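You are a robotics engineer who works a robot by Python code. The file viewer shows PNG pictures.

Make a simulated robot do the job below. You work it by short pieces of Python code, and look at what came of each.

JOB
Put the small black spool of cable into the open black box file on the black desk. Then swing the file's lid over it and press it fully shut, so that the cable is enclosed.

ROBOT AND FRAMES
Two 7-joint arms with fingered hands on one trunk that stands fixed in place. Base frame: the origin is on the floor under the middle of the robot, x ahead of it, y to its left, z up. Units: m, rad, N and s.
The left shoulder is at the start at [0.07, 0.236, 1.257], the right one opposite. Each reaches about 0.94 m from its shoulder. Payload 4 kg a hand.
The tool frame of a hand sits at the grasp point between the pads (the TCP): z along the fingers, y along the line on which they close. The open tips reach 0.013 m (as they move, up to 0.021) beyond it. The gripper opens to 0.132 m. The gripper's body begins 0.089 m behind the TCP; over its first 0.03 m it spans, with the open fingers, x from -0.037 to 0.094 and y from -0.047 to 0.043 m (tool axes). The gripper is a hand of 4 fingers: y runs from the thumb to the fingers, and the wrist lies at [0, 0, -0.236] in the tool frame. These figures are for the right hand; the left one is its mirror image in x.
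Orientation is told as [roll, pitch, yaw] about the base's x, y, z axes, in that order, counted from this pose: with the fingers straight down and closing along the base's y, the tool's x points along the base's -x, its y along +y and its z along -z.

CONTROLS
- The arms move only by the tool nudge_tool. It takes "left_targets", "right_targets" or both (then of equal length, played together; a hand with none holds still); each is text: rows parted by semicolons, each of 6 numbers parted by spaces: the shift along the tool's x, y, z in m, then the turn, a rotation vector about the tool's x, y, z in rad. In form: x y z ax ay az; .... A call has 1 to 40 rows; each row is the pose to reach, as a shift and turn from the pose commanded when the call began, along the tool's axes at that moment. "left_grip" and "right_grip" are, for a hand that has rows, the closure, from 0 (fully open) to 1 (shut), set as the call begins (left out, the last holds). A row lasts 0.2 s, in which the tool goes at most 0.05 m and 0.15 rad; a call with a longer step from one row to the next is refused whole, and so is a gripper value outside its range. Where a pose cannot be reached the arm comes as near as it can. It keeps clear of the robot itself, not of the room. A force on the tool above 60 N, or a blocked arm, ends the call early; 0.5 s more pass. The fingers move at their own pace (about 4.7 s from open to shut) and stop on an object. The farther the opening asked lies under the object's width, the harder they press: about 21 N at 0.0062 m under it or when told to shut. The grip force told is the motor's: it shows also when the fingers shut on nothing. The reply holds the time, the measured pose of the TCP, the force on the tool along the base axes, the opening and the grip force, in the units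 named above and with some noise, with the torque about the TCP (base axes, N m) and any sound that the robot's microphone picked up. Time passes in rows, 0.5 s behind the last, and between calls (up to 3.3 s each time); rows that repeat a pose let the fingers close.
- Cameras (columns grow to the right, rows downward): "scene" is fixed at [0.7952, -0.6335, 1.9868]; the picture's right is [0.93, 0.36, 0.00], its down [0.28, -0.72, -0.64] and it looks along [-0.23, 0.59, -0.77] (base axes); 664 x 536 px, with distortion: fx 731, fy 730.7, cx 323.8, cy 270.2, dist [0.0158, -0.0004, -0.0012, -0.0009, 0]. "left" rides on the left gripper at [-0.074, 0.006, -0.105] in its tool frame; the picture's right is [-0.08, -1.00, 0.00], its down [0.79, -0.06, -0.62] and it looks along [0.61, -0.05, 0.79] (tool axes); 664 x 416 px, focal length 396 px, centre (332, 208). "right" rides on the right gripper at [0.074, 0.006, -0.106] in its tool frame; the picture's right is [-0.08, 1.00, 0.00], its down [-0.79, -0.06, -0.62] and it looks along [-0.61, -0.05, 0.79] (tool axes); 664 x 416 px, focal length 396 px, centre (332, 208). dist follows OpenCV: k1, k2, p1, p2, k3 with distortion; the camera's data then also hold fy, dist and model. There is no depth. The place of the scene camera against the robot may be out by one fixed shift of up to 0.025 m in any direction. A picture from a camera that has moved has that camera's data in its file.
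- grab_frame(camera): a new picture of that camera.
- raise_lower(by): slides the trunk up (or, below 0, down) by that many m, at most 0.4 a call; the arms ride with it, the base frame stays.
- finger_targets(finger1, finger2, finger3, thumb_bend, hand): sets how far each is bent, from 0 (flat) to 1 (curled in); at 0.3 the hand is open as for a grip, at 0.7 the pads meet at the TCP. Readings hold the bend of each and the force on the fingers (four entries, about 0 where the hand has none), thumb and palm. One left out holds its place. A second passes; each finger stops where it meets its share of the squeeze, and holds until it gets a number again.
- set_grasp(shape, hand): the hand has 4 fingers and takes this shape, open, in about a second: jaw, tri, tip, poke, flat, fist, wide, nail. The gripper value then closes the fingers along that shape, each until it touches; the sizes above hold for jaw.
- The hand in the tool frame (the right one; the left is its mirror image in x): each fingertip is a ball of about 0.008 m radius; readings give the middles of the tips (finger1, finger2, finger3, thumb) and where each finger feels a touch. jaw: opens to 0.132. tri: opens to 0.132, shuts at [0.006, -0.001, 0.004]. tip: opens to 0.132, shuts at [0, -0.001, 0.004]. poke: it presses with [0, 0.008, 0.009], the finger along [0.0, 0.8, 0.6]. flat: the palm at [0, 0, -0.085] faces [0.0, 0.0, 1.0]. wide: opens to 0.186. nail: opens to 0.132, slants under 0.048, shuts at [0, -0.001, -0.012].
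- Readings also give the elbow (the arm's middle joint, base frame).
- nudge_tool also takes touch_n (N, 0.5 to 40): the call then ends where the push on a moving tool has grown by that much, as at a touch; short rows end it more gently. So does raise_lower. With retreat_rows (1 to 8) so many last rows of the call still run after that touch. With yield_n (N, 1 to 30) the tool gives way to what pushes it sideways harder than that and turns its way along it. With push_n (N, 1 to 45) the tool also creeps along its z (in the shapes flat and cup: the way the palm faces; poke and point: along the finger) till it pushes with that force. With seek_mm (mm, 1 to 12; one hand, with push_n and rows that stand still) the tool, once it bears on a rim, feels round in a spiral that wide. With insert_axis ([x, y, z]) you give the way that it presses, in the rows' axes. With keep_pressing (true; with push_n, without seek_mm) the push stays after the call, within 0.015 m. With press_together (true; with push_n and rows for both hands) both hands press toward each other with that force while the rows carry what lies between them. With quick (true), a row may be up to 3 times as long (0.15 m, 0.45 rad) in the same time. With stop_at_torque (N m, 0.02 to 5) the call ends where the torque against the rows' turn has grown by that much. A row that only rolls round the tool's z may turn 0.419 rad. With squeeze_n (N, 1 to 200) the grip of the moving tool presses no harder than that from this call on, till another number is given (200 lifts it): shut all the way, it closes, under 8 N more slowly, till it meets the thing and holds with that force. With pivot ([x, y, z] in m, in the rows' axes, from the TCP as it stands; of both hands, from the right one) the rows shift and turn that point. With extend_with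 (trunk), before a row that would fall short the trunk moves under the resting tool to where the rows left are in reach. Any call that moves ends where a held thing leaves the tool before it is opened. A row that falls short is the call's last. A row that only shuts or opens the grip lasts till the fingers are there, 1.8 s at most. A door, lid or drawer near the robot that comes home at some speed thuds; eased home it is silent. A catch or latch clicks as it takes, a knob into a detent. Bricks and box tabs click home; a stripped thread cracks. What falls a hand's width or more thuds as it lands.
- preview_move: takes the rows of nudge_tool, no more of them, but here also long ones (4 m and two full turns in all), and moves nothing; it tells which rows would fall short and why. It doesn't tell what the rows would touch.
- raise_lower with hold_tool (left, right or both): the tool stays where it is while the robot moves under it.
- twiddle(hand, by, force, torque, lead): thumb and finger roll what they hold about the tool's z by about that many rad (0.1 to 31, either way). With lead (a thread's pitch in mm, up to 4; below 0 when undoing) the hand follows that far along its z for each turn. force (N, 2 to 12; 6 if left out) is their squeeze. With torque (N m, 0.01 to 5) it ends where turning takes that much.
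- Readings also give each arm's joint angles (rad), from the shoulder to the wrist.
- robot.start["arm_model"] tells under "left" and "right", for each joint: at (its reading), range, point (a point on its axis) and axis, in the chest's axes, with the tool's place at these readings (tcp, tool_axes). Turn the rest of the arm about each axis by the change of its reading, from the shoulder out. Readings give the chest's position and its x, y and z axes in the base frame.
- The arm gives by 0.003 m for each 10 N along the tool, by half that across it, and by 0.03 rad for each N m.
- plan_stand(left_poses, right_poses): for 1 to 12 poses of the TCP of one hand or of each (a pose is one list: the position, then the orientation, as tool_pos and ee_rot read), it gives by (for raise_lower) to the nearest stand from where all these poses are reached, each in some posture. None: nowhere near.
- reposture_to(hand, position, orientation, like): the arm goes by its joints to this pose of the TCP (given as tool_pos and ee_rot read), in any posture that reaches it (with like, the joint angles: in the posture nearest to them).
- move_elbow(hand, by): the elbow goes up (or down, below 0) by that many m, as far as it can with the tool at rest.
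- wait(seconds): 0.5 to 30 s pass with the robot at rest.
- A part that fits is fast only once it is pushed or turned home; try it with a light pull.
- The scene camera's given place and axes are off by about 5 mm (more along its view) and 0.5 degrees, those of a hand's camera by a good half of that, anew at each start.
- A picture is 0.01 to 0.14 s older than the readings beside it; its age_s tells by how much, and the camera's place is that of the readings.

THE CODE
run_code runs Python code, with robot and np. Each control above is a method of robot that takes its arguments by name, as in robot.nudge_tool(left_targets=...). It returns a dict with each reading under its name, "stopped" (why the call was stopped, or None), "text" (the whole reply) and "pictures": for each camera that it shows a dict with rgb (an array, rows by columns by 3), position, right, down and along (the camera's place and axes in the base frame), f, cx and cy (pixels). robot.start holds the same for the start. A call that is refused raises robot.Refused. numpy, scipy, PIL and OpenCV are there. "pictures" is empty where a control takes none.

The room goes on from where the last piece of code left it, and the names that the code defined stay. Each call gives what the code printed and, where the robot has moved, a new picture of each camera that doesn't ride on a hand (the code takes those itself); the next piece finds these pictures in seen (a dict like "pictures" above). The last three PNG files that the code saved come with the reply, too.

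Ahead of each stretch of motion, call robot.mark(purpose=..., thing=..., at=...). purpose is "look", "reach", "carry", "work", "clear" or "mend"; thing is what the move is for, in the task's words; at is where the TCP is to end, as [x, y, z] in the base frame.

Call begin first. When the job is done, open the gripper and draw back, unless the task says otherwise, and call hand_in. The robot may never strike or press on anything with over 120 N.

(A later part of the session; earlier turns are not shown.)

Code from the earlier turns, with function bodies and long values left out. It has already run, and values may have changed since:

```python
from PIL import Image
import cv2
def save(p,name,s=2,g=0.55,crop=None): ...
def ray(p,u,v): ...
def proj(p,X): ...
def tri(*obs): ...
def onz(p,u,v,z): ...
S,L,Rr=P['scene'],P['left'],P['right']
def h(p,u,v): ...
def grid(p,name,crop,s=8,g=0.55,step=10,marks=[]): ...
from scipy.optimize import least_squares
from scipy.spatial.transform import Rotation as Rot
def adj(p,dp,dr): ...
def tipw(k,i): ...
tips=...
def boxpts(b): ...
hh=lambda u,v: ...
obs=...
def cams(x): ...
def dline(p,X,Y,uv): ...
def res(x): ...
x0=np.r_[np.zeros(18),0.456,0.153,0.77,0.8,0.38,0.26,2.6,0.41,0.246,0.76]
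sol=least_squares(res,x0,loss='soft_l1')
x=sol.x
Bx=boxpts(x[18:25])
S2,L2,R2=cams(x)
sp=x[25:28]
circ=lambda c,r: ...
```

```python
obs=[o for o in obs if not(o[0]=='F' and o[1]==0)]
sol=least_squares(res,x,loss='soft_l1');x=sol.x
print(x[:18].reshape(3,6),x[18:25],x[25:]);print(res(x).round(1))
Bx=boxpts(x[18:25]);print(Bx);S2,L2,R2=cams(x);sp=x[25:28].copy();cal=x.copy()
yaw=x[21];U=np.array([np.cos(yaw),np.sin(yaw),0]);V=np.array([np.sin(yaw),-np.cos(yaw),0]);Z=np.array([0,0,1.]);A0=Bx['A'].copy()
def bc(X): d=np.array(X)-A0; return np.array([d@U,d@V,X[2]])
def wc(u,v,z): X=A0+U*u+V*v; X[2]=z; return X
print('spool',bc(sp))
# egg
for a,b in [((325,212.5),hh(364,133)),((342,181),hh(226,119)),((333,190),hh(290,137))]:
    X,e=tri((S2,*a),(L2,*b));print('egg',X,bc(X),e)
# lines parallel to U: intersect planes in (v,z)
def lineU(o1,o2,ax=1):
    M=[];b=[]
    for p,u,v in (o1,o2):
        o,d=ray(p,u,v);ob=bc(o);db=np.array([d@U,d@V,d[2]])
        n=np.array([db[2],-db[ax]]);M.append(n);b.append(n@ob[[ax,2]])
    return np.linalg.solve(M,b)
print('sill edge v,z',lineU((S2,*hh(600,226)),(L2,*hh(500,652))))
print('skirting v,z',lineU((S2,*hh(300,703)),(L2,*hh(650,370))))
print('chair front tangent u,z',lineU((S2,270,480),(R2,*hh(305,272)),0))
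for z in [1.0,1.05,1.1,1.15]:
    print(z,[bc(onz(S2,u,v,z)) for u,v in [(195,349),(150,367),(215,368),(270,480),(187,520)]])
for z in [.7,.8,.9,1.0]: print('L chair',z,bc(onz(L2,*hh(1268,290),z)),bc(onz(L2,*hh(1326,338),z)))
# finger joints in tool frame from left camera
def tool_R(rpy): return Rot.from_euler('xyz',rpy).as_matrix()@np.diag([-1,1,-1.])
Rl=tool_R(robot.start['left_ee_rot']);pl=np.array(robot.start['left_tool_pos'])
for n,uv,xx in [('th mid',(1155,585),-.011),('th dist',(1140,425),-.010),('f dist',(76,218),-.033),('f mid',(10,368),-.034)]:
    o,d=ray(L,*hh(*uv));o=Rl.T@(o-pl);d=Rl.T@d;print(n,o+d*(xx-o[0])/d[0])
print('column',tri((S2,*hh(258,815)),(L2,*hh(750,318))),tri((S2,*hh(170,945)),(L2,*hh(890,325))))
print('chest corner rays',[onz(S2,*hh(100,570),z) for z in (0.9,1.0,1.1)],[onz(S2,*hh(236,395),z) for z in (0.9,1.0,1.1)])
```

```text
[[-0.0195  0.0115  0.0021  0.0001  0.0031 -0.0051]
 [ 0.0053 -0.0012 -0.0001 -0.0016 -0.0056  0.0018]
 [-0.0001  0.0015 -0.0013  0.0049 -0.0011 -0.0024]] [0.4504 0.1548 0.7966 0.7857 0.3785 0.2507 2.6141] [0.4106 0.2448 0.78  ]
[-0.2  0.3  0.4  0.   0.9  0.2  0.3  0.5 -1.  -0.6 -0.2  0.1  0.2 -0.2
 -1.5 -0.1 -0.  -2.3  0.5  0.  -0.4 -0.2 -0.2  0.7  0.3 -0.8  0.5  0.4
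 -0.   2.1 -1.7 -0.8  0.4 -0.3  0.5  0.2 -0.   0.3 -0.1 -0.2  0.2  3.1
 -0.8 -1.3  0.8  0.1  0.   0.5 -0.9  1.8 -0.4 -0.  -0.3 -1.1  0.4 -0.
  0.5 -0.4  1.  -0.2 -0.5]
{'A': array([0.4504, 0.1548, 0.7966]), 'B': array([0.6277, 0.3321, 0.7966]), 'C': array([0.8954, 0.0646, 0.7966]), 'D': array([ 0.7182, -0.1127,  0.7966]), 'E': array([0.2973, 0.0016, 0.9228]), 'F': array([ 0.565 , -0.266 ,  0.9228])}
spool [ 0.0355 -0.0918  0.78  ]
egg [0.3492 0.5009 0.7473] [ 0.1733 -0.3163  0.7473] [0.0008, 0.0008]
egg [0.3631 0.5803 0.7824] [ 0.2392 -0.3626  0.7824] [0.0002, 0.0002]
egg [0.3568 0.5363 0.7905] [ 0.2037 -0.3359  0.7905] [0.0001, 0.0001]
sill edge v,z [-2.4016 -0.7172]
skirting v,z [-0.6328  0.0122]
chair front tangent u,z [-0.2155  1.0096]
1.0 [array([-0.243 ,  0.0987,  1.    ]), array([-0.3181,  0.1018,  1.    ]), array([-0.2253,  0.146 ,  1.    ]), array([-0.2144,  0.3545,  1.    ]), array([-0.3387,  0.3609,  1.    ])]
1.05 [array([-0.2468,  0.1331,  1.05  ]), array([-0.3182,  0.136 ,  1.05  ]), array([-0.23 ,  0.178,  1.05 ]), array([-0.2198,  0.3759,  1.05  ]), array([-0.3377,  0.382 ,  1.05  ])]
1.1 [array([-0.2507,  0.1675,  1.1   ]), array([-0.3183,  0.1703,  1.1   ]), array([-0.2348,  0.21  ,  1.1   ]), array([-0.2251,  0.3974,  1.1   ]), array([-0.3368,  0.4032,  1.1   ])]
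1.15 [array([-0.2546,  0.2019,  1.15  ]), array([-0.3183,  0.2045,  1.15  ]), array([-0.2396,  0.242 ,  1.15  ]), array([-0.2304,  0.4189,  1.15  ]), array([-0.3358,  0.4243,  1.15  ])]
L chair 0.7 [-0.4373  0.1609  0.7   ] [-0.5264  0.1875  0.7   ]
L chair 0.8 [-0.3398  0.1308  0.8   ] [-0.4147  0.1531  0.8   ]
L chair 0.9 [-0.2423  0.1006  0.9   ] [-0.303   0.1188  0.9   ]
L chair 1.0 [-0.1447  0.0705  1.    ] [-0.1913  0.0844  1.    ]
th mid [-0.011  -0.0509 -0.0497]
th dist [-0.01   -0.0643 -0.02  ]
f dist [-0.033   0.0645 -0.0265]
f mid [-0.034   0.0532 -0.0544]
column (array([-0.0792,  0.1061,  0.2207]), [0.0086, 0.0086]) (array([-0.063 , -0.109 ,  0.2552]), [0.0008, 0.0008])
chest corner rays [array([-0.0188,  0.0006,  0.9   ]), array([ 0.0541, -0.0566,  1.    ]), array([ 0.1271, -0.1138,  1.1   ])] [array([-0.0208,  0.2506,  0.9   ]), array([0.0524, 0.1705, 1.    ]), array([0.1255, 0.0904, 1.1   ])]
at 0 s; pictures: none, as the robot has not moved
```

```python
AM=robot.start['arm_model']['left']
CH=np.array(robot.start['chest axes']).T; CP=np.array(robot.start['chest position'])
def fk(q,dz=0):
    R=np.eye(3);t=np.zeros(3);pts=[]
    for i in range(7):
        p=np.array(AM['point'][i]);a=np.array(AM['axis'][i]);a=a/np.linalg.norm(a)
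        pts.append(R@p+t)
        Ri=Rot.from_rotvec(a*(q[i]-AM['at'][i])).as_matrix()
        t=t+R@(p-Ri@p);R=R@Ri
    w=lambda X:CH@X+CP+[0,0,dz]
    return w(R@np.array(AM['tcp'])+t),CH@R@np.array(AM['tool_axes']).T,[w(p) for p in pts]
rng=np.array(AM['range'])
def ik(p,R,q0,dz=0,wq=0.003):
    def f(q):
        a,b,_=fk(q,dz);return np.r_[a-p,0.3*Rot.from_matrix(b@R.T).as_rotvec(),wq*(q-q0)]
    s=least_squares(f,np.clip(q0,rng[:,0]+1e-3,rng[:,1]-1e-3),bounds=(rng[:,0],rng[:,1]))
    return s.x,np.linalg.norm(s.fun[:6])
q0=np.array(AM['at']);print(fk(q0)[:2])
def lidpose(th,r=0.2,vv=0.015,phi=25,off=0):
    th=np.radians(th);phi=np.radians(phi)
    l=U*np.cos(th)+Z*np.sin(th);n=-U*np.sin(th)+Z*np.cos(th)
    z=V*np.cos(phi)-Z*np.sin(phi);y=n-(n@z)*z;y/=np.linalg.norm(y)
    return A0+l*r+V*vv+n*off,np.c_[np.cross(y,z),y,z]
def rows(cur,poses):
    p0,R0=cur
    return '; '.join(' '.join('%.5f'%a for a in np.r_[R0.T@(p-p0),Rot.from_matrix(R0.T@R).as_rotvec()]) for p,R in poses)
cur=(pl,Rl)
o,d=ray(S2,*hh(600,226))
for vv in (-0.45,-0.5,-0.55): print('sill',bc(o+d*(vv-bc(o)[1])/(d@V)))
for yw in (-45,0,45):
  Rg=tool_R([0,0,np.radians(yw)])
  path=[(sp+[0,0,.12],Rg),(sp-[0,0,.02],Rg),(sp+[0,0,.08],Rg),(wc(.125,.1,.86),Rg),(wc(.125,.1,.765),Rg),(wc(.125,.1,.9),Rg),lidpose(150,vv=-0.06)]+[lidpose(t) for t in (150,120,90,60,30,8)]
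  print(yw,robot.preview_move(left_targets=rows(cur,path))['text'])
  q=q0
  for p,R in path:
    q,e=ik(p,R,q);pts=fk(q)[2];print(q.round(2),round(e,4),'elb',bc(pts[3]).round(2),pts[3].round(2),'wr',pts[5].round(2))
```

```text
(array([0.4716, 0.2941, 1.2277]), array([[-1.    , -0.0012,  0.0023],
       [-0.0012,  1.    ,  0.0001],
       [-0.0023,  0.0001, -1.    ]]))
sill [ 0.1725 -0.45    0.9432]
sill [ 0.1926 -0.5     0.9006]
sill [ 0.2126 -0.55    0.8581]
-45 left hand would fall short: row 2, 3, 4, 5, 6, 7, 8, 9, 10, 12, 13 (row 2: joint 1, 2 at its end (1 is at the shoulder); short by 0.059 m and 0.0 rad; another posture of the arm reaches the last pose; with extend_with the robot looks for a place from which the rows are in reach)
left fingertips at the last pose, as now bent (base frame): [[0.6, 0.235, 0.887], [0.617, 0.25, 0.89], [0.634, 0.265, 0.893], [0.589, 0.311, 0.756]]
[-0.95  2.49  0.56  2.22 -0.82  0.06 -2.59] 0.0001 elb [ 0.1  -0.29  1.4 ] [0.32 0.43 1.4 ] wr [0.41 0.24 1.14]
[-1.15  2.57  0.32  2.1  -0.47 -0.11 -2.71] 0.044 elb [ 0.12 -0.25  1.35] [0.35 0.42 1.35] wr [0.4  0.28 1.03]
[-1.03  2.57  0.47  2.18 -0.7  -0.   -2.59] 0.0 elb [ 0.1  -0.26  1.39] [0.34 0.41 1.39] wr [0.41 0.24 1.1 ]
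[-1.15  2.57  0.73  1.74 -0.76  0.21 -2.8 ] 0.0817 elb [ 0.11 -0.25  1.36] [0.36 0.41 1.36] wr [0.55 0.24 1.13]
[-1.15  2.57  0.53  1.8  -0.52  0.12 -2.78] 0.1333 elb [ 0.11 -0.25  1.36] [0.35 0.41 1.36] wr [0.52 0.27 1.08]
[-1.15  2.57  0.83  1.71 -0.89  0.25 -2.82] 0.0657 elb [ 0.11 -0.24  1.36] [0.36 0.41 1.36] wr [0.56 0.23 1.16]
[-0.95  0.03  0.21  2.51 -0.93 -0.28 -2.45] 0.0051 elb [-0.39 -0.53  1.03] [-0.2   0.25  1.03] wr [0.13 0.23 0.99]
[-0.76 -0.08  0.03  2.45 -0.9  -0.54 -2.49] 0.0 elb [-0.38 -0.46  0.99] [-0.15  0.21  0.99] wr [0.19 0.17 1.  ]
[-0.34 -0.09  0.35  2.51 -1.47 -0.53 -1.38] 0.0175 elb [-0.29 -0.38  0.92] [-0.02  0.22  0.92] wr [0.25 0.23 1.05]
[-0.1   0.27  0.39  2.43 -1.47 -0.39 -0.57] 0.0001 elb [-0.14 -0.4   0.93] [0.07 0.34 0.93] wr [0.31 0.3  1.1 ]
[ 0.04  0.33  0.45  2.08 -1.47 -0.31 -0.3 ] 0.0 elb [-0.09 -0.39  0.94] [0.11 0.36 0.94] wr [0.38 0.37 1.07]
[ 0.13  0.33  0.46  1.67 -1.41 -0.29 -0.13] 0.0 elb [-0.08 -0.37  0.94] [0.14 0.36 0.94] wr [0.43 0.42 1.  ]
[ 0.17  0.3   0.47  1.38 -1.35 -0.28 -0.  ] 0.0 elb [-0.07 -0.35  0.94] [0.15 0.35 0.94] wr [0.45 0.44 0.92]
0 left hand would fall short: row 2, 3, 4, 5, 6, 7, 8, 9, 10, 12, 13 (row 2: joint 1, 2 at its end (1 is at the shoulder); short by 0.059 m and 0.0 rad; another posture of the arm reaches the last pose; with extend_with the robot looks for a place from which the rows are in reach)
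left fingertips at the last pose, as now bent (base frame): [[0.6, 0.235, 0.887], [0.617, 0.25, 0.89], [0.634, 0.265, 0.893], [0.589, 0.311, 0.756]]
[-0.98  2.46  0.6   2.22 -0.87  0.05 -1.81] 0.0001 elb [ 0.11 -0.3   1.39] [0.32 0.44 1.39] wr [0.41 0.24 1.14]
[-1.15  2.57  0.32  2.1  -0.47 -0.11 -1.92] 0.044 elb [ 0.12 -0.25  1.35] [0.35 0.42 1.35] wr [0.4  0.28 1.03]
[-1.03  2.57  0.47  2.18 -0.7  -0.   -1.8 ] 0.0 elb [ 0.1  -0.26  1.39] [0.34 0.41 1.39] wr [0.41 0.24 1.1 ]
[-1.15  2.57  0.73  1.74 -0.76  0.21 -2.01] 0.0817 elb [ 0.11 -0.25  1.36] [0.36 0.41 1.36] wr [0.55 0.24 1.13]
[-1.15  2.57  0.53  1.8  -0.52  0.12 -2.  ] 0.1333 elb [ 0.11 -0.25  1.36] [0.35 0.41 1.36] wr [0.52 0.27 1.08]
[-1.15  2.57  0.83  1.71 -0.89  0.25 -2.03] 0.0657 elb [ 0.11 -0.24  1.36] [0.36 0.41 1.36] wr [0.56 0.23 1.16]
[-0.96  0.05  0.19  2.51 -0.9  -0.28 -2.45] 0.0052 elb [-0.39 -0.53  1.03] [-0.2   0.26  1.03] wr [0.13 0.23 0.99]
[-0.76 -0.06  0.02  2.46 -0.88 -0.54 -2.49] 0.0 elb [-0.38 -0.47  0.99] [-0.15  0.22  0.99] wr [0.19 0.17 1.  ]
[-0.34 -0.09  0.35  2.51 -1.47 -0.53 -1.38] 0.0175 elb [-0.29 -0.38  0.92] [-0.02  0.22  0.92] wr [0.25 0.23 1.05]
[-0.1   0.27  0.39  2.43 -1.47 -0.39 -0.57] 0.0001 elb [-0.14 -0.4   0.93] [0.07 0.34 0.93] wr [0.31 0.3  1.1 ]
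[ 0.04  0.33  0.45  2.08 -1.47 -0.31 -0.3 ] 0.0 elb [-0.09 -0.39  0.94] [0.11 0.36 0.94] wr [0.38 0.37 1.07]
[ 0.13  0.33  0.46  1.67 -1.41 -0.29 -0.13] 0.0 elb [-0.08 -0.37  0.94] [0.14 0.36 0.94] wr [0.43 0.42 1.  ]
[ 0.17  0.3   0.47  1.38 -1.35 -0.28 -0.  ] 0.0 elb [-0.07 -0.35  0.94] [0.15 0.35 0.94] wr [0.45 0.44 0.92]
45 left hand would fall short: row 2, 3, 4, 5, 6, 7, 8, 9, 10, 12, 13 (row 2: joint 1, 2 at its end (1 is at the shoulder); short by 0.059 m and 0.0 rad; another posture of the arm reaches the last pose; with extend_with the robot looks for a place from which the rows are in reach)
left fingertips at the last pose, as now bent (base frame): [[0.6, 0.235, 0.887], [0.617, 0.25, 0.89], [0.634, 0.265, 0.893], [0.589, 0.311, 0.756]]
[-1.    2.43  0.65  2.22 -0.91  0.05 -1.04] 0.0001 elb [ 0.11 -0.3   1.39] [0.31 0.45 1.39] wr [0.41 0.24 1.14]
[-1.15  2.57  0.32  2.1  -0.47 -0.11 -1.14] 0.044 elb [ 0.12 -0.25  1.35] [0.35 0.42 1.35] wr [0.4  0.28 1.03]
[-1.03  2.57  0.47  2.18 -0.7  -0.   -1.02] 0.0 elb [ 0.1  -0.26  1.39] [0.34 0.41 1.39] wr [0.41 0.24 1.1 ]
[-1.15  2.57  0.73  1.74 -0.76  0.21 -1.23] 0.0817 elb [ 0.11 -0.25  1.36] [0.36 0.41 1.36] wr [0.55 0.24 1.13]
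[-1.15  2.57  0.53  1.8  -0.52  0.12 -1.21] 0.1333 elb [ 0.11 -0.25  1.36] [0.35 0.41 1.36] wr [0.52 0.27 1.08]
[-1.15  2.57  0.83  1.71 -0.89  0.25 -1.24] 0.0657 elb [ 0.11 -0.24  1.36] [0.36 0.41 1.36] wr [0.56 0.23 1.16]
[-0.96  0.07  0.18  2.51 -0.88 -0.28 -2.45] 0.0053 elb [-0.38 -0.54  1.04] [-0.2   0.27  1.04] wr [0.13 0.23 0.99]
[-0.76 -0.04  0.    2.46 -0.85 -0.54 -2.49] 0.0 elb [-0.37 -0.47  0.99] [-0.15  0.22  0.99] wr [0.19 0.17 1.  ]
[-0.34 -0.09  0.35  2.51 -1.47 -0.53 -1.38] 0.0175 elb [-0.29 -0.38  0.92] [-0.02  0.22  0.92] wr [0.25 0.23 1.05]
[-0.1   0.27  0.39  2.43 -1.47 -0.39 -0.57] 0.0001 elb [-0.14 -0.4   0.93] [0.07 0.34 0.93] wr [0.31 0.3  1.1 ]
[ 0.04  0.33  0.45  2.08 -1.47 -0.31 -0.3 ] 0.0 elb [-0.09 -0.39  0.94] [0.11 0.36 0.94] wr [0.38 0.37 1.07]
[ 0.13  0.33  0.46  1.67 -1.41 -0.29 -0.13] 0.0 elb [-0.08 -0.37  0.94] [0.14 0.36 0.94] wr [0.43 0.42 1.  ]
[ 0.17  0.3   0.47  1.38 -1.35 -0.28 -0.  ] 0.0 elb [-0.07 -0.35  0.94] [0.15 0.35 0.94] wr [0.45 0.44 0.92]
at 0 s; pictures: scene
```

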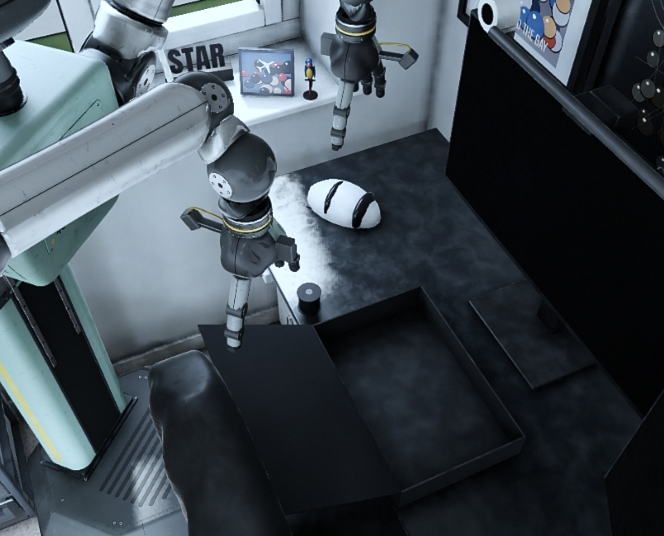

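```python
print('sill back corner',bc(onz(S2,*hh(602,76),0.9)),'STAR',bc(onz(S2,*hh(465,158),0.9)),'frame',bc(onz(S2,*hh(485,190),0.9)))
for uv in [(500,652),(270,505),(485,705),(600,775),(580,810),(330,610)]: print(uv,bc(onz(L2,*hh(*uv),0.9)))
def rpy(R): return Rot.from_matrix(R@np.diag([-1,1,-1.])).as_euler('xyz')
rs=np.random.RandomState(0)
def sols(p,R,dz=0,n=40):
    out=[]
    for i in range(n):
        q,e=ik(p,R,rs.uniform(rng[:,0],rng[:,1]),dz,wq=1e-4)
        if e<1e-3: out.append(q)
    return out
marg=lambda q:np.minimum(q-rng[:,0],rng[:,1]-q).min()
def show(p,R,dz=0,k=5):
    s=sorted(sols(p,R,dz),key=lambda q:fk(q,dz)[2][3][2])
    for q in s[::max(1,len(s)//k)]:
        e=fk(q,dz)[2][3];print('  ',q.round(2),'m %.2f'%marg(q),'elb',e.round(2),'v %.2f'%bc(e)[1])
Rg=tool_R([0,0,-np.pi/4])
print('pre');show(sp+[0,0,.14],Rg,k=8)
print('grasp');show(sp-[0,0,.02],Rg,k=8)
print('place');show(wc(.125,.1,.765),Rg)
for phi in (30,45):
  for th in (150,115,8):
    print(phi,th);show(*lidpose(th,phi=phi),0.15)
```

```text
sill back corner [ 0.3161 -0.7828  0.9   ] STAR [ 0.0934 -0.6902  0.9   ] frame [ 0.0937 -0.6204  0.9   ]
(500, 652) [-0.1843 -0.5264  0.9   ]
(270, 505) [ 0.0506 -0.5226  0.9   ]
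(485, 705) [-0.2314 -0.5991  0.9   ]
(600, 775) [-0.3977 -0.605   0.9   ]
(580, 810) [-0.4385 -0.6739  0.9   ]
(330, 610) [-0.0515 -0.592   0.9   ]
pre
   [ 1.62  0.95 -1.72  2.2  -1.47 -0.04 -2.68] m 0.00 elb [0.3  0.5  1.27] v -0.35
   [ 1.62  0.95 -1.72  2.2  -1.47 -0.04 -2.68] m 0.00 elb [0.3  0.5  1.27] v -0.35
   [ 1.62  0.95 -1.72  2.2  -1.47 -0.04 -2.68] m 0.00 elb [0.3  0.5  1.27] v -0.35
   [ 1.62  0.95 -1.72  2.2  -1.47 -0.04 -2.68] m 0.00 elb [0.3  0.5  1.27] v -0.35
   [-0.83  2.57  0.45  2.25 -0.72  0.13 -2.55] m 0.00 elb [0.31 0.41 1.44] v -0.28
grasp
   [-0.11  0.    0.02  2.01  0.01 -1.9   0.75] m 0.11 elb [0.06 0.24 0.91] v -0.33
   [-0.11  0.04 -0.02  2.01  0.11 -1.9   0.71] m 0.10 elb [0.06 0.25 0.91] v -0.34
   [-0.11  0.06 -0.04  2.01  0.16 -1.9   0.68] m 0.10 elb [0.06 0.25 0.91] v -0.34
   [-0.09  0.18 -0.19  2.    0.48 -1.92  0.54] m 0.09 elb [0.07 0.29 0.91] v -0.37
   [-0.08 -0.18  0.24  2.   -0.48 -1.92  0.98] m 0.09 elb [0.07 0.18 0.91] v -0.28
   [ 0.    0.35 -0.42  1.97  0.93 -1.98  0.33] m 0.03 elb [0.1  0.34 0.93] v -0.38
   [ 0.01  0.36 -0.43  1.97  0.96 -1.98  0.32] m 0.03 elb [0.1  0.35 0.93] v -0.38
   [ 0.01  0.37 -0.44  1.96  0.97 -1.98  0.32] m 0.02 elb [0.1  0.35 0.93] v -0.38
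   [ 0.04  0.4  -0.48  1.96  1.05 -2.    0.29] m 0.01 elb [0.11 0.36 0.93] v -0.38
   [ 0.05  0.41 -0.5   1.95  1.08 -2.01  0.28] m 0.00 elb [0.11 0.36 0.94] v -0.39
   [ 0.87  0.87 -1.26  1.9  -1.47 -0.49 -3.  ] m 0.00 elb [0.26 0.48 1.11] v -0.36
   [ 0.87  0.87 -1.26  1.9  -1.47 -0.49 -3.  ] m 0.00 elb [0.26 0.48 1.11] v -0.36
   [ 1.27  0.88 -1.81  1.94 -1.19 -0.34 -2.91] m 0.09 elb [0.3  0.48 1.18] v -0.34
   [ 1.32  0.87 -1.87  1.94 -1.16 -0.33 -2.9 ] m 0.11 elb [0.31 0.48 1.19] v -0.33
   [ 1.59  0.76 -2.27  1.97 -0.92 -0.23 -2.8 ] m 0.20 elb [0.34 0.46 1.24] v -0.29
place
   [ 0.47 -0.06 -0.06  1.29 -0.16 -1.76  1.02] m 0.24 elb [0.25 0.21 0.96] v -0.18
   [ 0.52 -0.02 -0.29  1.23  0.65 -1.77  0.41] m 0.23 elb [0.27 0.22 0.97] v -0.18
   [ 0.69 -0.06 -0.42  0.94  1.46 -1.79 -0.31] m 0.00 elb [0.31 0.2  1.01] v -0.13
   [ 1.08  0.33 -1.16  0.93 -1.47 -0.51  2.83] m 0.00 elb [0.37 0.32 1.11] v -0.17
   [ 1.52  0.3  -2.18  1.15 -0.98  0.2  -3.  ] m 0.00 elb [0.41 0.31 1.22] v -0.14
   [ 1.68  0.17 -2.57  1.23 -0.64  0.38 -2.73] m 0.00 elb [0.42 0.28 1.27] v -0.11
30 150
   [-0.7  -0.07 -0.01  2.03 -0.71 -0.39 -2.78] m 0.22 elb [-0.13  0.21  1.12] v -0.45
   [-0.43  0.62 -0.71  2.06  0.03 -0.29 -2.39] m 0.46 elb [-0.03  0.42  1.13] v -0.53
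   [ 2.97  2.36  2.07  2.05  0.29 -0.3  -2.26] m 0.00 elb [0.04 0.46 1.14] v -0.51
   [ 0.    0.83 -1.31  2.05  0.42 -0.32 -2.19] m 0.47 elb [0.08 0.47 1.15] v -0.49
   [ 0.13  0.85 -1.48  2.04  0.51 -0.34 -2.14] m 0.47 elb [0.11 0.48 1.16] v -0.47
   [ 0.42  0.84 -1.85  2.03  0.7  -0.38 -2.04] m 0.48 elb [0.17 0.47 1.17] v -0.43
   [ 0.9   0.58 -2.54  1.99  1.13 -0.55 -1.83] m 0.03 elb [0.29 0.41 1.2 ] v -0.30
30 115
   [-0.37 -0.37  0.52  2.17 -1.47 -0.65 -1.86] m 0.00 elb [-0.02  0.12  1.09] v -0.31
   [ 2.95  2.18  2.39  2.24 -0.01 -0.38 -1.39] m 0.01 elb [0.05 0.51 1.19] v -0.53
   [ 0.13  1.08 -1.17  2.24  0.2  -0.38 -1.31] m 0.27 elb [0.11 0.53 1.22] v -0.51
   [ 0.79  1.09 -1.96  2.23  0.51 -0.41 -1.2 ] m 0.28 elb [0.19 0.53 1.27] v -0.45
   [ 0.87  1.07 -2.06  2.23  0.55 -0.41 -1.19] m 0.28 elb [0.2  0.53 1.27] v -0.44
   [ 1.24  0.89 -2.57  2.22  0.83 -0.46 -1.09] m 0.00 elb [0.28 0.49 1.31] v -0.36
30 8
   [ 0.32  0.21  0.63  0.76 -1.22 -0.44 -0.64] m 0.25 elb [0.2  0.33 1.1 ] v -0.30
   [ 0.27  0.66 -0.5   1.02 -0.63  0.32  0.15] m 0.84 elb [0.17 0.44 1.14] v -0.40
   [ 0.32  0.74 -0.71  1.05 -0.46  0.39  0.32] m 1.01 elb [0.18 0.45 1.16] v -0.40
   [ 0.9  -0.1   1.8   0.93  0.9  -1.41  3.  ] m 0.00 elb [0.34 0.23 1.19] v -0.13
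   [ 0.67  0.86 -1.58  1.09  0.2   0.44  0.9 ] m 0.99 elb [0.23 0.48 1.21] v -0.39
   [ 1.06  0.24  2.57  0.74  1.25 -0.69  2.25] m 0.00 elb [0.35 0.33 1.22] v -0.20
45 150
   [-0.57  0.24 -0.35  2.15 -0.36 -0.75 -2.46] m 0.36 elb [-0.09  0.31  1.11] v -0.49
   [-0.48  0.42 -0.5   2.16 -0.23 -0.73 -2.35] m 0.36 elb [-0.06  0.36  1.11] v -0.51
   [ 2.86  2.5   2.34  2.16 -0.03 -0.72 -2.16] m 0.07 elb [0.01 0.43 1.12] v -0.50
   [-0.69 -0.4   0.1   2.14 -0.79 -0.88 -2.88] m 0.00 elb [-0.11  0.1   1.14] v -0.36
   [ 0.03  0.8  -1.2   2.16  0.17 -0.73 -1.99] m 0.35 elb [0.09 0.46 1.15] v -0.47
   [ 1.14  0.54 -2.57  2.14  0.76 -0.86 -1.43] m 0.00 elb [0.34 0.4  1.26] v -0.25
45 115
   [-0.32  0.4  -0.12  2.29 -0.96 -0.81 -1.22] m 0.22 elb [-0.    0.37  1.09] v -0.47
   [-0.06  0.87 -0.63  2.31 -0.51 -0.73 -1.01] m 0.20 elb [0.08 0.49 1.17] v -0.50
   [ 0.28  1.04 -1.06  2.31 -0.29 -0.71 -0.91] m 0.20 elb [0.14 0.52 1.22] v -0.48
   [ 0.81  1.09 -1.7   2.32 -0.06 -0.7  -0.8 ] m 0.20 elb [0.2  0.53 1.28] v -0.44
   [ 1.37  0.93 -2.38  2.31  0.23 -0.7  -0.67] m 0.18 elb [0.28 0.5  1.34] v -0.36
   [ 1.5   0.83 -2.57  2.31  0.34 -0.71 -0.61] m 0.00 elb [0.31 0.48 1.37] v -0.33
45 8
   [ 0.3   0.13  0.6   1.02 -1.15 -0.78 -0.53] m 0.32 elb [0.19 0.3  1.09] v -0.28
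   [ 0.27  0.59 -0.29  1.13 -0.86 -0.13  0.08] m 0.61 elb [0.18 0.42 1.13] v -0.38
   [ 0.95 -0.22  1.69  1.07  1.03 -1.19  2.96] m 0.04 elb [0.35 0.19 1.21] v -0.10
   [ 0.76  0.9  -1.49  1.24 -0.21  0.19  0.78] m 1.08 elb [0.24 0.49 1.24] v -0.39
   [ 1.1   0.85 -2.14  1.24  0.15  0.2   1.12] m 0.43 elb [0.28 0.48 1.28] v -0.35
   [ 1.26  0.73 -2.54  1.22  0.41  0.15  1.37] m 0.03 elb [0.32 0.45 1.3 ] v -0.31
at 0 s; pictures: none, as the robot has not moved
```

```python
Rg=tool_R([0,0,0])
for zt,qs in [(0.90,[1.8,0.85,-2.0,2.2,-1.25,0,-1.85]),(0.90,[2.0,0.75,-2.3,2.2,-1.0,0,-1.85])]:
    pre=np.r_[sp[:2],zt]
    q1,e=ik(pre,Rg,np.array(qs));print(q1,e)
    for s in np.linspace(0,1,11):
        p,R,pts=fk(q0+(q1-q0)*s);print(round(s,1),'tcp',p.round(3),bc(p).round(2),'z',R[:,2].round(2),'y',R[:,1].round(2),'elb',bc(pts[3]).round(2))
```

```text
[ 1.8054  0.903  -2.0289  2.1949 -1.2657 -0.0388 -1.8895] 3.94207862756136e-06
0.0 tcp [0.472 0.294 1.228] [ 0.11 -0.08  1.23] z [ 0.  0. -1.] y [-0.  1.  0.] elb [-0.   -0.36  1.53]
0.1 tcp [0.452 0.397 1.226] [ 0.17 -0.17  1.23] z [ 0.09 -0.02 -1.  ] y [-0.25  0.97 -0.05] elb [-0.01 -0.45  1.51]
0.2 tcp [0.422 0.467 1.192] [ 0.2  -0.24  1.19] z [ 0.15 -0.08 -0.99] y [-0.43  0.89 -0.14] elb [-0.01 -0.51  1.47]
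0.3 tcp [0.397 0.495 1.134] [ 0.2  -0.28  1.13] z [ 0.17 -0.17 -0.97] y [-0.54  0.81 -0.23] elb [-0.01 -0.56  1.42]
0.4 tcp [0.387 0.483 1.067] [ 0.19 -0.28  1.07] z [ 0.16 -0.27 -0.95] y [-0.59  0.75 -0.31] elb [ 0.01 -0.58  1.36]
0.5 tcp [0.391 0.438 1.007] [ 0.16 -0.24  1.01] z [ 0.13 -0.36 -0.93] y [-0.58  0.73 -0.36] elb [ 0.03 -0.58  1.3 ]
0.6 tcp [0.4   0.374 0.962] [ 0.12 -0.19  0.96] z [ 0.07 -0.41 -0.91] y [-0.53  0.76 -0.38] elb [ 0.06 -0.55  1.26]
0.7 tcp [0.406 0.308 0.933] [ 0.08 -0.14  0.93] z [ 0.   -0.41 -0.91] y [-0.43  0.82 -0.37] elb [ 0.09 -0.5   1.23]
0.8 tcp [0.406 0.257 0.914] [ 0.04 -0.1   0.91] z [-0.05 -0.34 -0.94] y [-0.29  0.91 -0.31] elb [ 0.11 -0.45  1.23]
0.9 tcp [0.405 0.234 0.903] [ 0.02 -0.09  0.9 ] z [-0.05 -0.2  -0.98] y [-0.14  0.97 -0.19] elb [ 0.13 -0.39  1.26]
1.0 tcp [0.411 0.245 0.9  ] [ 0.04 -0.09  0.9 ] z [-0.  0. -1.] y [-0.  1.  0.] elb [ 0.13 -0.34  1.3 ]
[ 2.0319  0.7995 -2.3364  2.2107 -1.049   0.0157 -1.85  ] 3.1397660181018538e-06
0.0 tcp [0.472 0.294 1.228] [ 0.11 -0.08  1.23] z [ 0.  0. -1.] y [-0.  1.  0.] elb [-0.   -0.36  1.53]
0.1 tcp [0.452 0.401 1.225] [ 0.18 -0.17  1.23] z [ 0.1  -0.04 -0.99] y [-0.26  0.96 -0.07] elb [-0.01 -0.45  1.51]
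0.2 tcp [0.421 0.469 1.186] [ 0.2  -0.24  1.19] z [ 0.17 -0.12 -0.98] y [-0.44  0.88 -0.19] elb [-0.01 -0.52  1.47]
0.3 tcp [0.401 0.488 1.122] [ 0.2  -0.27  1.12] z [ 0.2  -0.24 -0.95] y [-0.54  0.78 -0.31] elb [-0.01 -0.57  1.41]
0.4 tcp [0.399 0.461 1.053] [ 0.18 -0.25  1.05] z [ 0.2  -0.36 -0.91] y [-0.57  0.72 -0.41] elb [ 0.01 -0.58  1.34]
0.5 tcp [0.409 0.398 0.996] [ 0.14 -0.2   1.  ] z [ 0.15 -0.46 -0.87] y [-0.54  0.7  -0.47] elb [ 0.04 -0.57  1.28]
0.6 tcp [0.418 0.32  0.957] [ 0.09 -0.14  0.96] z [ 0.08 -0.52 -0.85] y [-0.47  0.73 -0.49] elb [ 0.07 -0.53  1.25]
0.7 tcp [0.418 0.249 0.933] [ 0.04 -0.09  0.93] z [-0.   -0.5  -0.86] y [-0.36  0.8  -0.47] elb [ 0.1  -0.48  1.23]
0.8 tcp [0.409 0.205 0.916] [ 0.01 -0.06  0.92] z [-0.06 -0.41 -0.91] y [-0.23  0.89 -0.39] elb [ 0.12 -0.42  1.25]
0.9 tcp [0.404 0.202 0.902] [ 0.   -0.07  0.9 ] z [-0.07 -0.23 -0.97] y [-0.09  0.97 -0.23] elb [ 0.13 -0.37  1.29]
1.0 tcp [0.411 0.245 0.9  ] [ 0.04 -0.09  0.9 ] z [-0.  0. -1.] y [0. 1. 0.] elb [ 0.12 -0.32  1.35]
at 0 s; pictures: none, as the robot has not moved
```

```python
pre=np.r_[sp[:2],0.90]
q1,e=ik(pre,Rg,np.array([1.8,0.85,-2.0,2.2,-1.25,0,-1.85]))
robot.mark(purpose='reach',thing='small black spool of cable',at=[float(sp[0]),float(sp[1]),0.762])
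r=robot.reposture_to(hand='left',position=pre.tolist(),orientation=[0,0,0],like=q1.tolist())
print(r['text'])
L3=robot.grab_frame(camera='left')['pictures']['left']
grid(L3,'a.png',(0,0,664,416),2,0.7,step=40,marks=circ(sp,0.025)+[sp,Bx['A'],Bx['E']])
```

```text
time: 3.1
left_tool_pos: [0.4439, 0.3846, 1.0468]
left_ee_rot: [-0.578, -0.095, 0.41]
left_force: [-0.1, 0.1, 0.2]
left_torque: [0.0, -0.01, -0.03]
left_grip_width: 0.1319
left_grip_force: 0.1
left_shape: jaw
left_bend: [0.3, 0.3, 0.3, 0.3]
left_finger forces: [0.1, 0.1, 0.1, 0.0, 0.1, 0.0]
left_fingertips: [[-0.0225, 0.0739, 0.0051], [-0.0004, 0.0738, 0.0045], [0.0216, 0.0737, 0.0044], [0.0, -0.0758, 0.0043]]
left_joint angles: [0.648, 1.756, -0.59, 2.077, -1.028, 0.464, -2.192]
left_elbow: [0.0626, 0.5798, 1.3099]
right_tool_pos: [0.4756, -0.0926, 1.2006]
right_ee_rot: [-0.001, 0.003, 0.001]
right_force: [0.8, -0.1, 0.0]
right_torque: [0.0, 0.0, 0.02]
right_grip_width: 0.1317
right_grip_force: 0.0
right_shape: jaw
right_bend: [0.3, 0.3, 0.3, 0.3]
right_finger forces: [0.1, 0.1, 0.0, 0.0, 0.0, 0.0]
right_fingertips: [[0.0226, 0.0743, 0.0048], [0.0007, 0.0739, 0.0046], [-0.0236, 0.074, 0.0048], [0.0002, -0.0755, 0.0035]]
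right_joint angles: [2.391, 0.379, -1.883, 1.759, -1.461, 0.742, 1.299]
right_elbow: [0.3033, -0.335, 1.4957]
the left forearm leant on something, up to 40 N
trunk travel left (down, up): [-0.738, 0.202]
chest position: [0.0028, 0.0006, 1.2576]
chest axes: [[1.0, -0.0001, -0.0026], [0.0001, 1.0, -0.001], [0.0026, 0.001, 1.0]]
stops so far: 1
stopped (left hand): the arm was blocked (forearm on something outside); the commanded pose is now the measured one
at 3 s; pictures: scene, a.png
```

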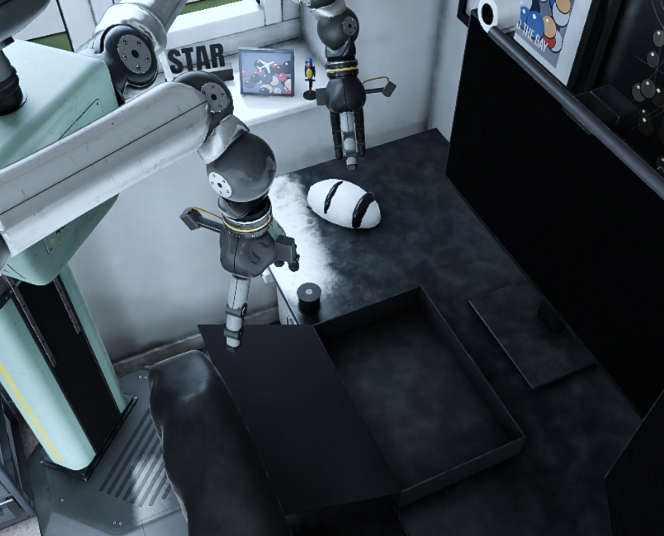

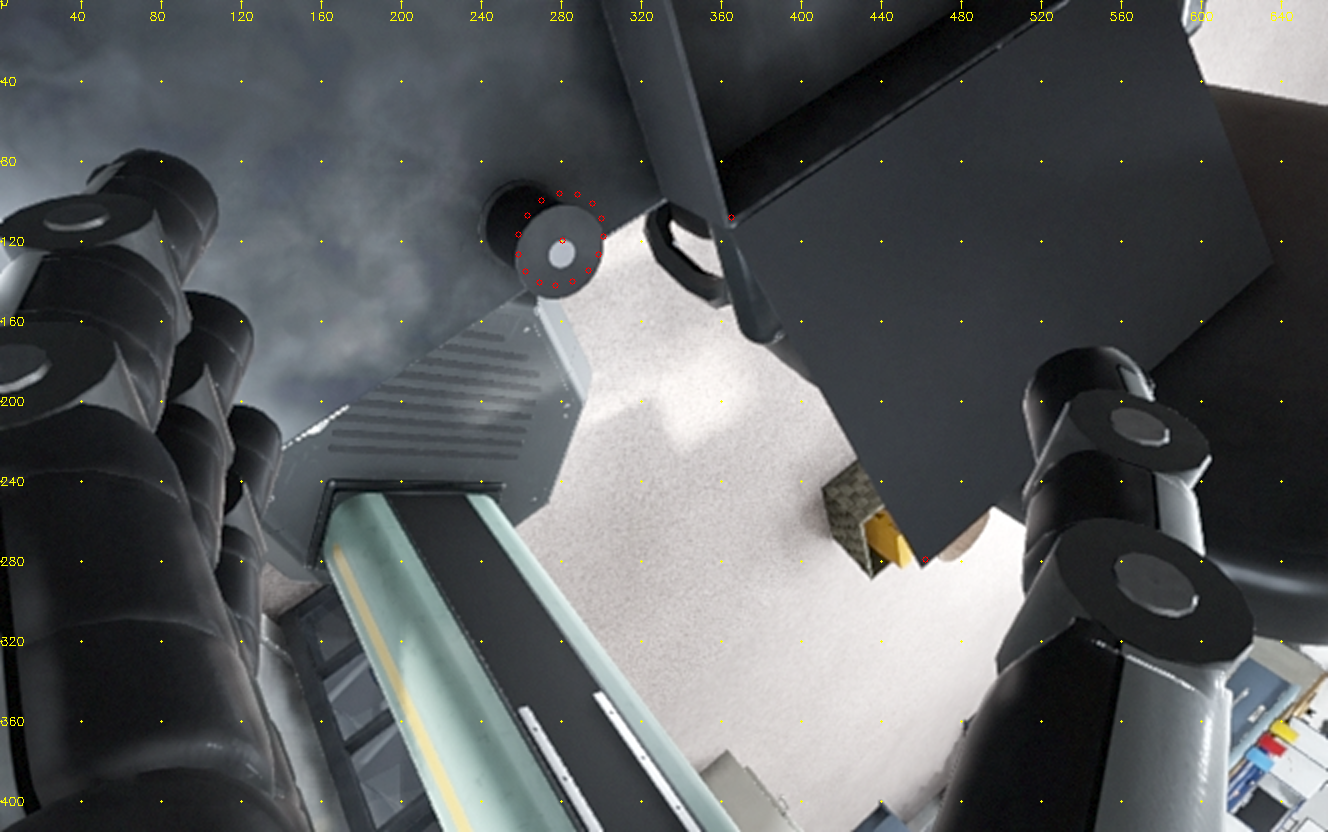

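```python
g=robot.grab_frame(camera='scene');print(g['text'][-400:])
Sn=adj(g['pictures']['scene'],cal[0:3],cal[3:6])
qn=np.array(r['left_joint angles'])
a=grid(S2,None,(60,0,360,130),4,0.9,20);b=grid(Sn,None,(60,0,360,130),4,0.9,20,marks=fk(qn)[2])
Image.fromarray(np.vstack([a,b])).save('a.png')
print([proj(Sn,p).round() for p in fk(qn)[2]])
def armpts(q,dz=0):
    p,R,pts=fk(q,dz);e=pts[3];f=pts[4]-e;f/=np.linalg.norm(f)
    return [bc(e).round(3),bc(e-0.07*f).round(3),bc(pts[4]).round(3),bc(p).round(3)]
print('past');
for s in np.linspace(0.5,1,6): print(armpts(q0+(qn-q0)*s))
print('ahead')
for s in [0,.03,.06,.1,.15,.2,.3,.5,.7,.85,1]: print(s,armpts(qn+(q1-qn)*s))
```

```text
taken
[array([89., 89.]), array([112.,  64.]), array([135.,  23.]), array([197., -61.]), array([315., -14.]), array([335.,  26.]), array([338.,  57.])]
past
[array([-0.007, -0.53 ,  1.453]), array([-0.044, -0.59 ,  1.452]), array([ 0.141, -0.291,  1.459]), array([ 0.197, -0.219,  1.172])]
[array([-0.004, -0.551,  1.426]), array([-0.043, -0.609,  1.425]), array([ 0.15 , -0.315,  1.432]), array([ 0.198, -0.225,  1.147])]
[array([ 0.   , -0.565,  1.397]), array([-0.039, -0.624,  1.396]), array([ 0.156, -0.331,  1.403]), array([ 0.194, -0.223,  1.12 ])]
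[array([ 0.007, -0.575,  1.368]), array([-0.031, -0.633,  1.367]), array([ 0.16 , -0.338,  1.372]), array([ 0.185, -0.212,  1.094])]
[array([ 0.015, -0.578,  1.339]), array([-0.021, -0.638,  1.339]), array([ 0.162, -0.337,  1.341]), array([ 0.173, -0.193,  1.07 ])]
[array([ 0.026, -0.576,  1.312]), array([-0.008, -0.637,  1.311]), array([ 0.161, -0.328,  1.313]), array([ 0.156, -0.168,  1.049])]
ahead
0 [array([ 0.026, -0.576,  1.312]), array([-0.008, -0.637,  1.311]), array([ 0.161, -0.328,  1.313]), array([ 0.156, -0.168,  1.049])]
0.03 [array([ 0.029, -0.574,  1.303]), array([-0.003, -0.636,  1.303]), array([ 0.161, -0.324,  1.304]), array([ 0.151, -0.164,  1.04 ])]
0.06 [array([ 0.033, -0.571,  1.295]), array([ 0.002, -0.634,  1.295]), array([ 0.161, -0.32 ,  1.296]), array([ 0.145, -0.159,  1.032])]
0.1 [array([ 0.038, -0.567,  1.285]), array([ 0.008, -0.63 ,  1.284]), array([ 0.16 , -0.313,  1.285]), array([ 0.138, -0.152,  1.021])]
0.15 [array([ 0.045, -0.561,  1.273]), array([ 0.017, -0.625,  1.273]), array([ 0.159, -0.303,  1.272]), array([ 0.127, -0.143,  1.008])]
0.2 [array([ 0.053, -0.553,  1.262]), array([ 0.027, -0.618,  1.262]), array([ 0.157, -0.291,  1.261]), array([ 0.115, -0.133,  0.997])]
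0.3 [array([ 0.068, -0.534,  1.244]), array([ 0.047, -0.601,  1.245]), array([ 0.15 , -0.264,  1.242]), array([ 0.091, -0.113,  0.976])]
0.5 [array([ 0.098, -0.483,  1.228]), array([ 0.091, -0.553,  1.23 ]), array([ 0.126, -0.203,  1.22 ]), array([ 0.044, -0.081,  0.942])]
0.7 [array([ 0.121, -0.425,  1.239]), array([ 0.129, -0.494,  1.245]), array([ 0.091, -0.146,  1.212]), array([ 0.014, -0.07 ,  0.917])]
0.85 [array([ 0.132, -0.381,  1.263]), array([ 0.149, -0.448,  1.276]), array([ 0.063, -0.113,  1.212]), array([ 0.013, -0.075,  0.904])]
1 [array([ 0.133, -0.342,  1.3  ]), array([ 0.157, -0.404,  1.321]), array([ 0.038, -0.09 ,  1.215]), array([ 0.035, -0.092,  0.9  ])]
at 3 s; pictures: a.png
```

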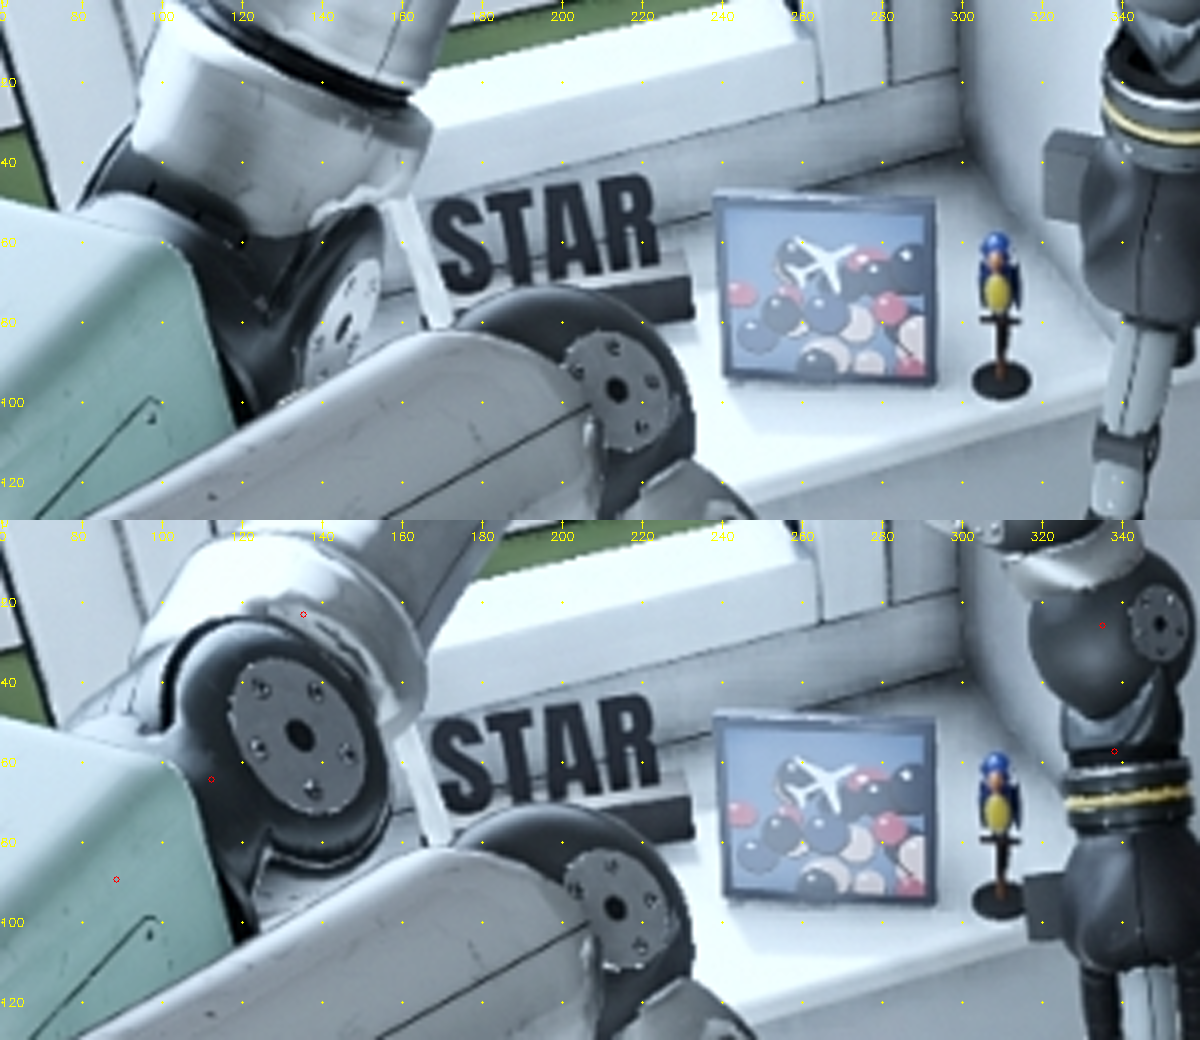

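```python
grid(L2,'a.png',(100,240,260,416),6,1.5,10)
a=grid(S2,None,(70,0,200,95),8,1.6,10);b=grid(Sn,None,(70,0,200,95),8,1.6,10)
Image.fromarray(np.vstack([a,b])).save('b.png')
def onv(p,u,v,vv):
    o,d=ray(p,u,v);return o+d*(vv-bc(o)[1])/(d@V)
for vv in (-.56,-.6,-.64): print(vv,bc(onv(S2,168.5,80,vv)),bc(onv(S2,159,50,vv)),bc(onv(L2,138,305,vv)),bc(onv(L2,131,335,vv)))
```

```text
-0.56 [-0.0841 -0.56    1.0351] [-0.0911 -0.56    1.111 ] [-0.0003 -0.56    0.948 ] [-0.0097 -0.56    0.9951]
-0.6 [-0.077  -0.6     1.0066] [-0.0843 -0.6     1.0847] [-0.0136 -0.6     0.9193] [-0.0237 -0.6     0.9699]
-0.64 [-0.07   -0.64    0.9781] [-0.0775 -0.64    1.0585] [-0.0269 -0.64    0.8906] [-0.0377 -0.64    0.9448]
at 3 s; pictures: a.png, b.png
```

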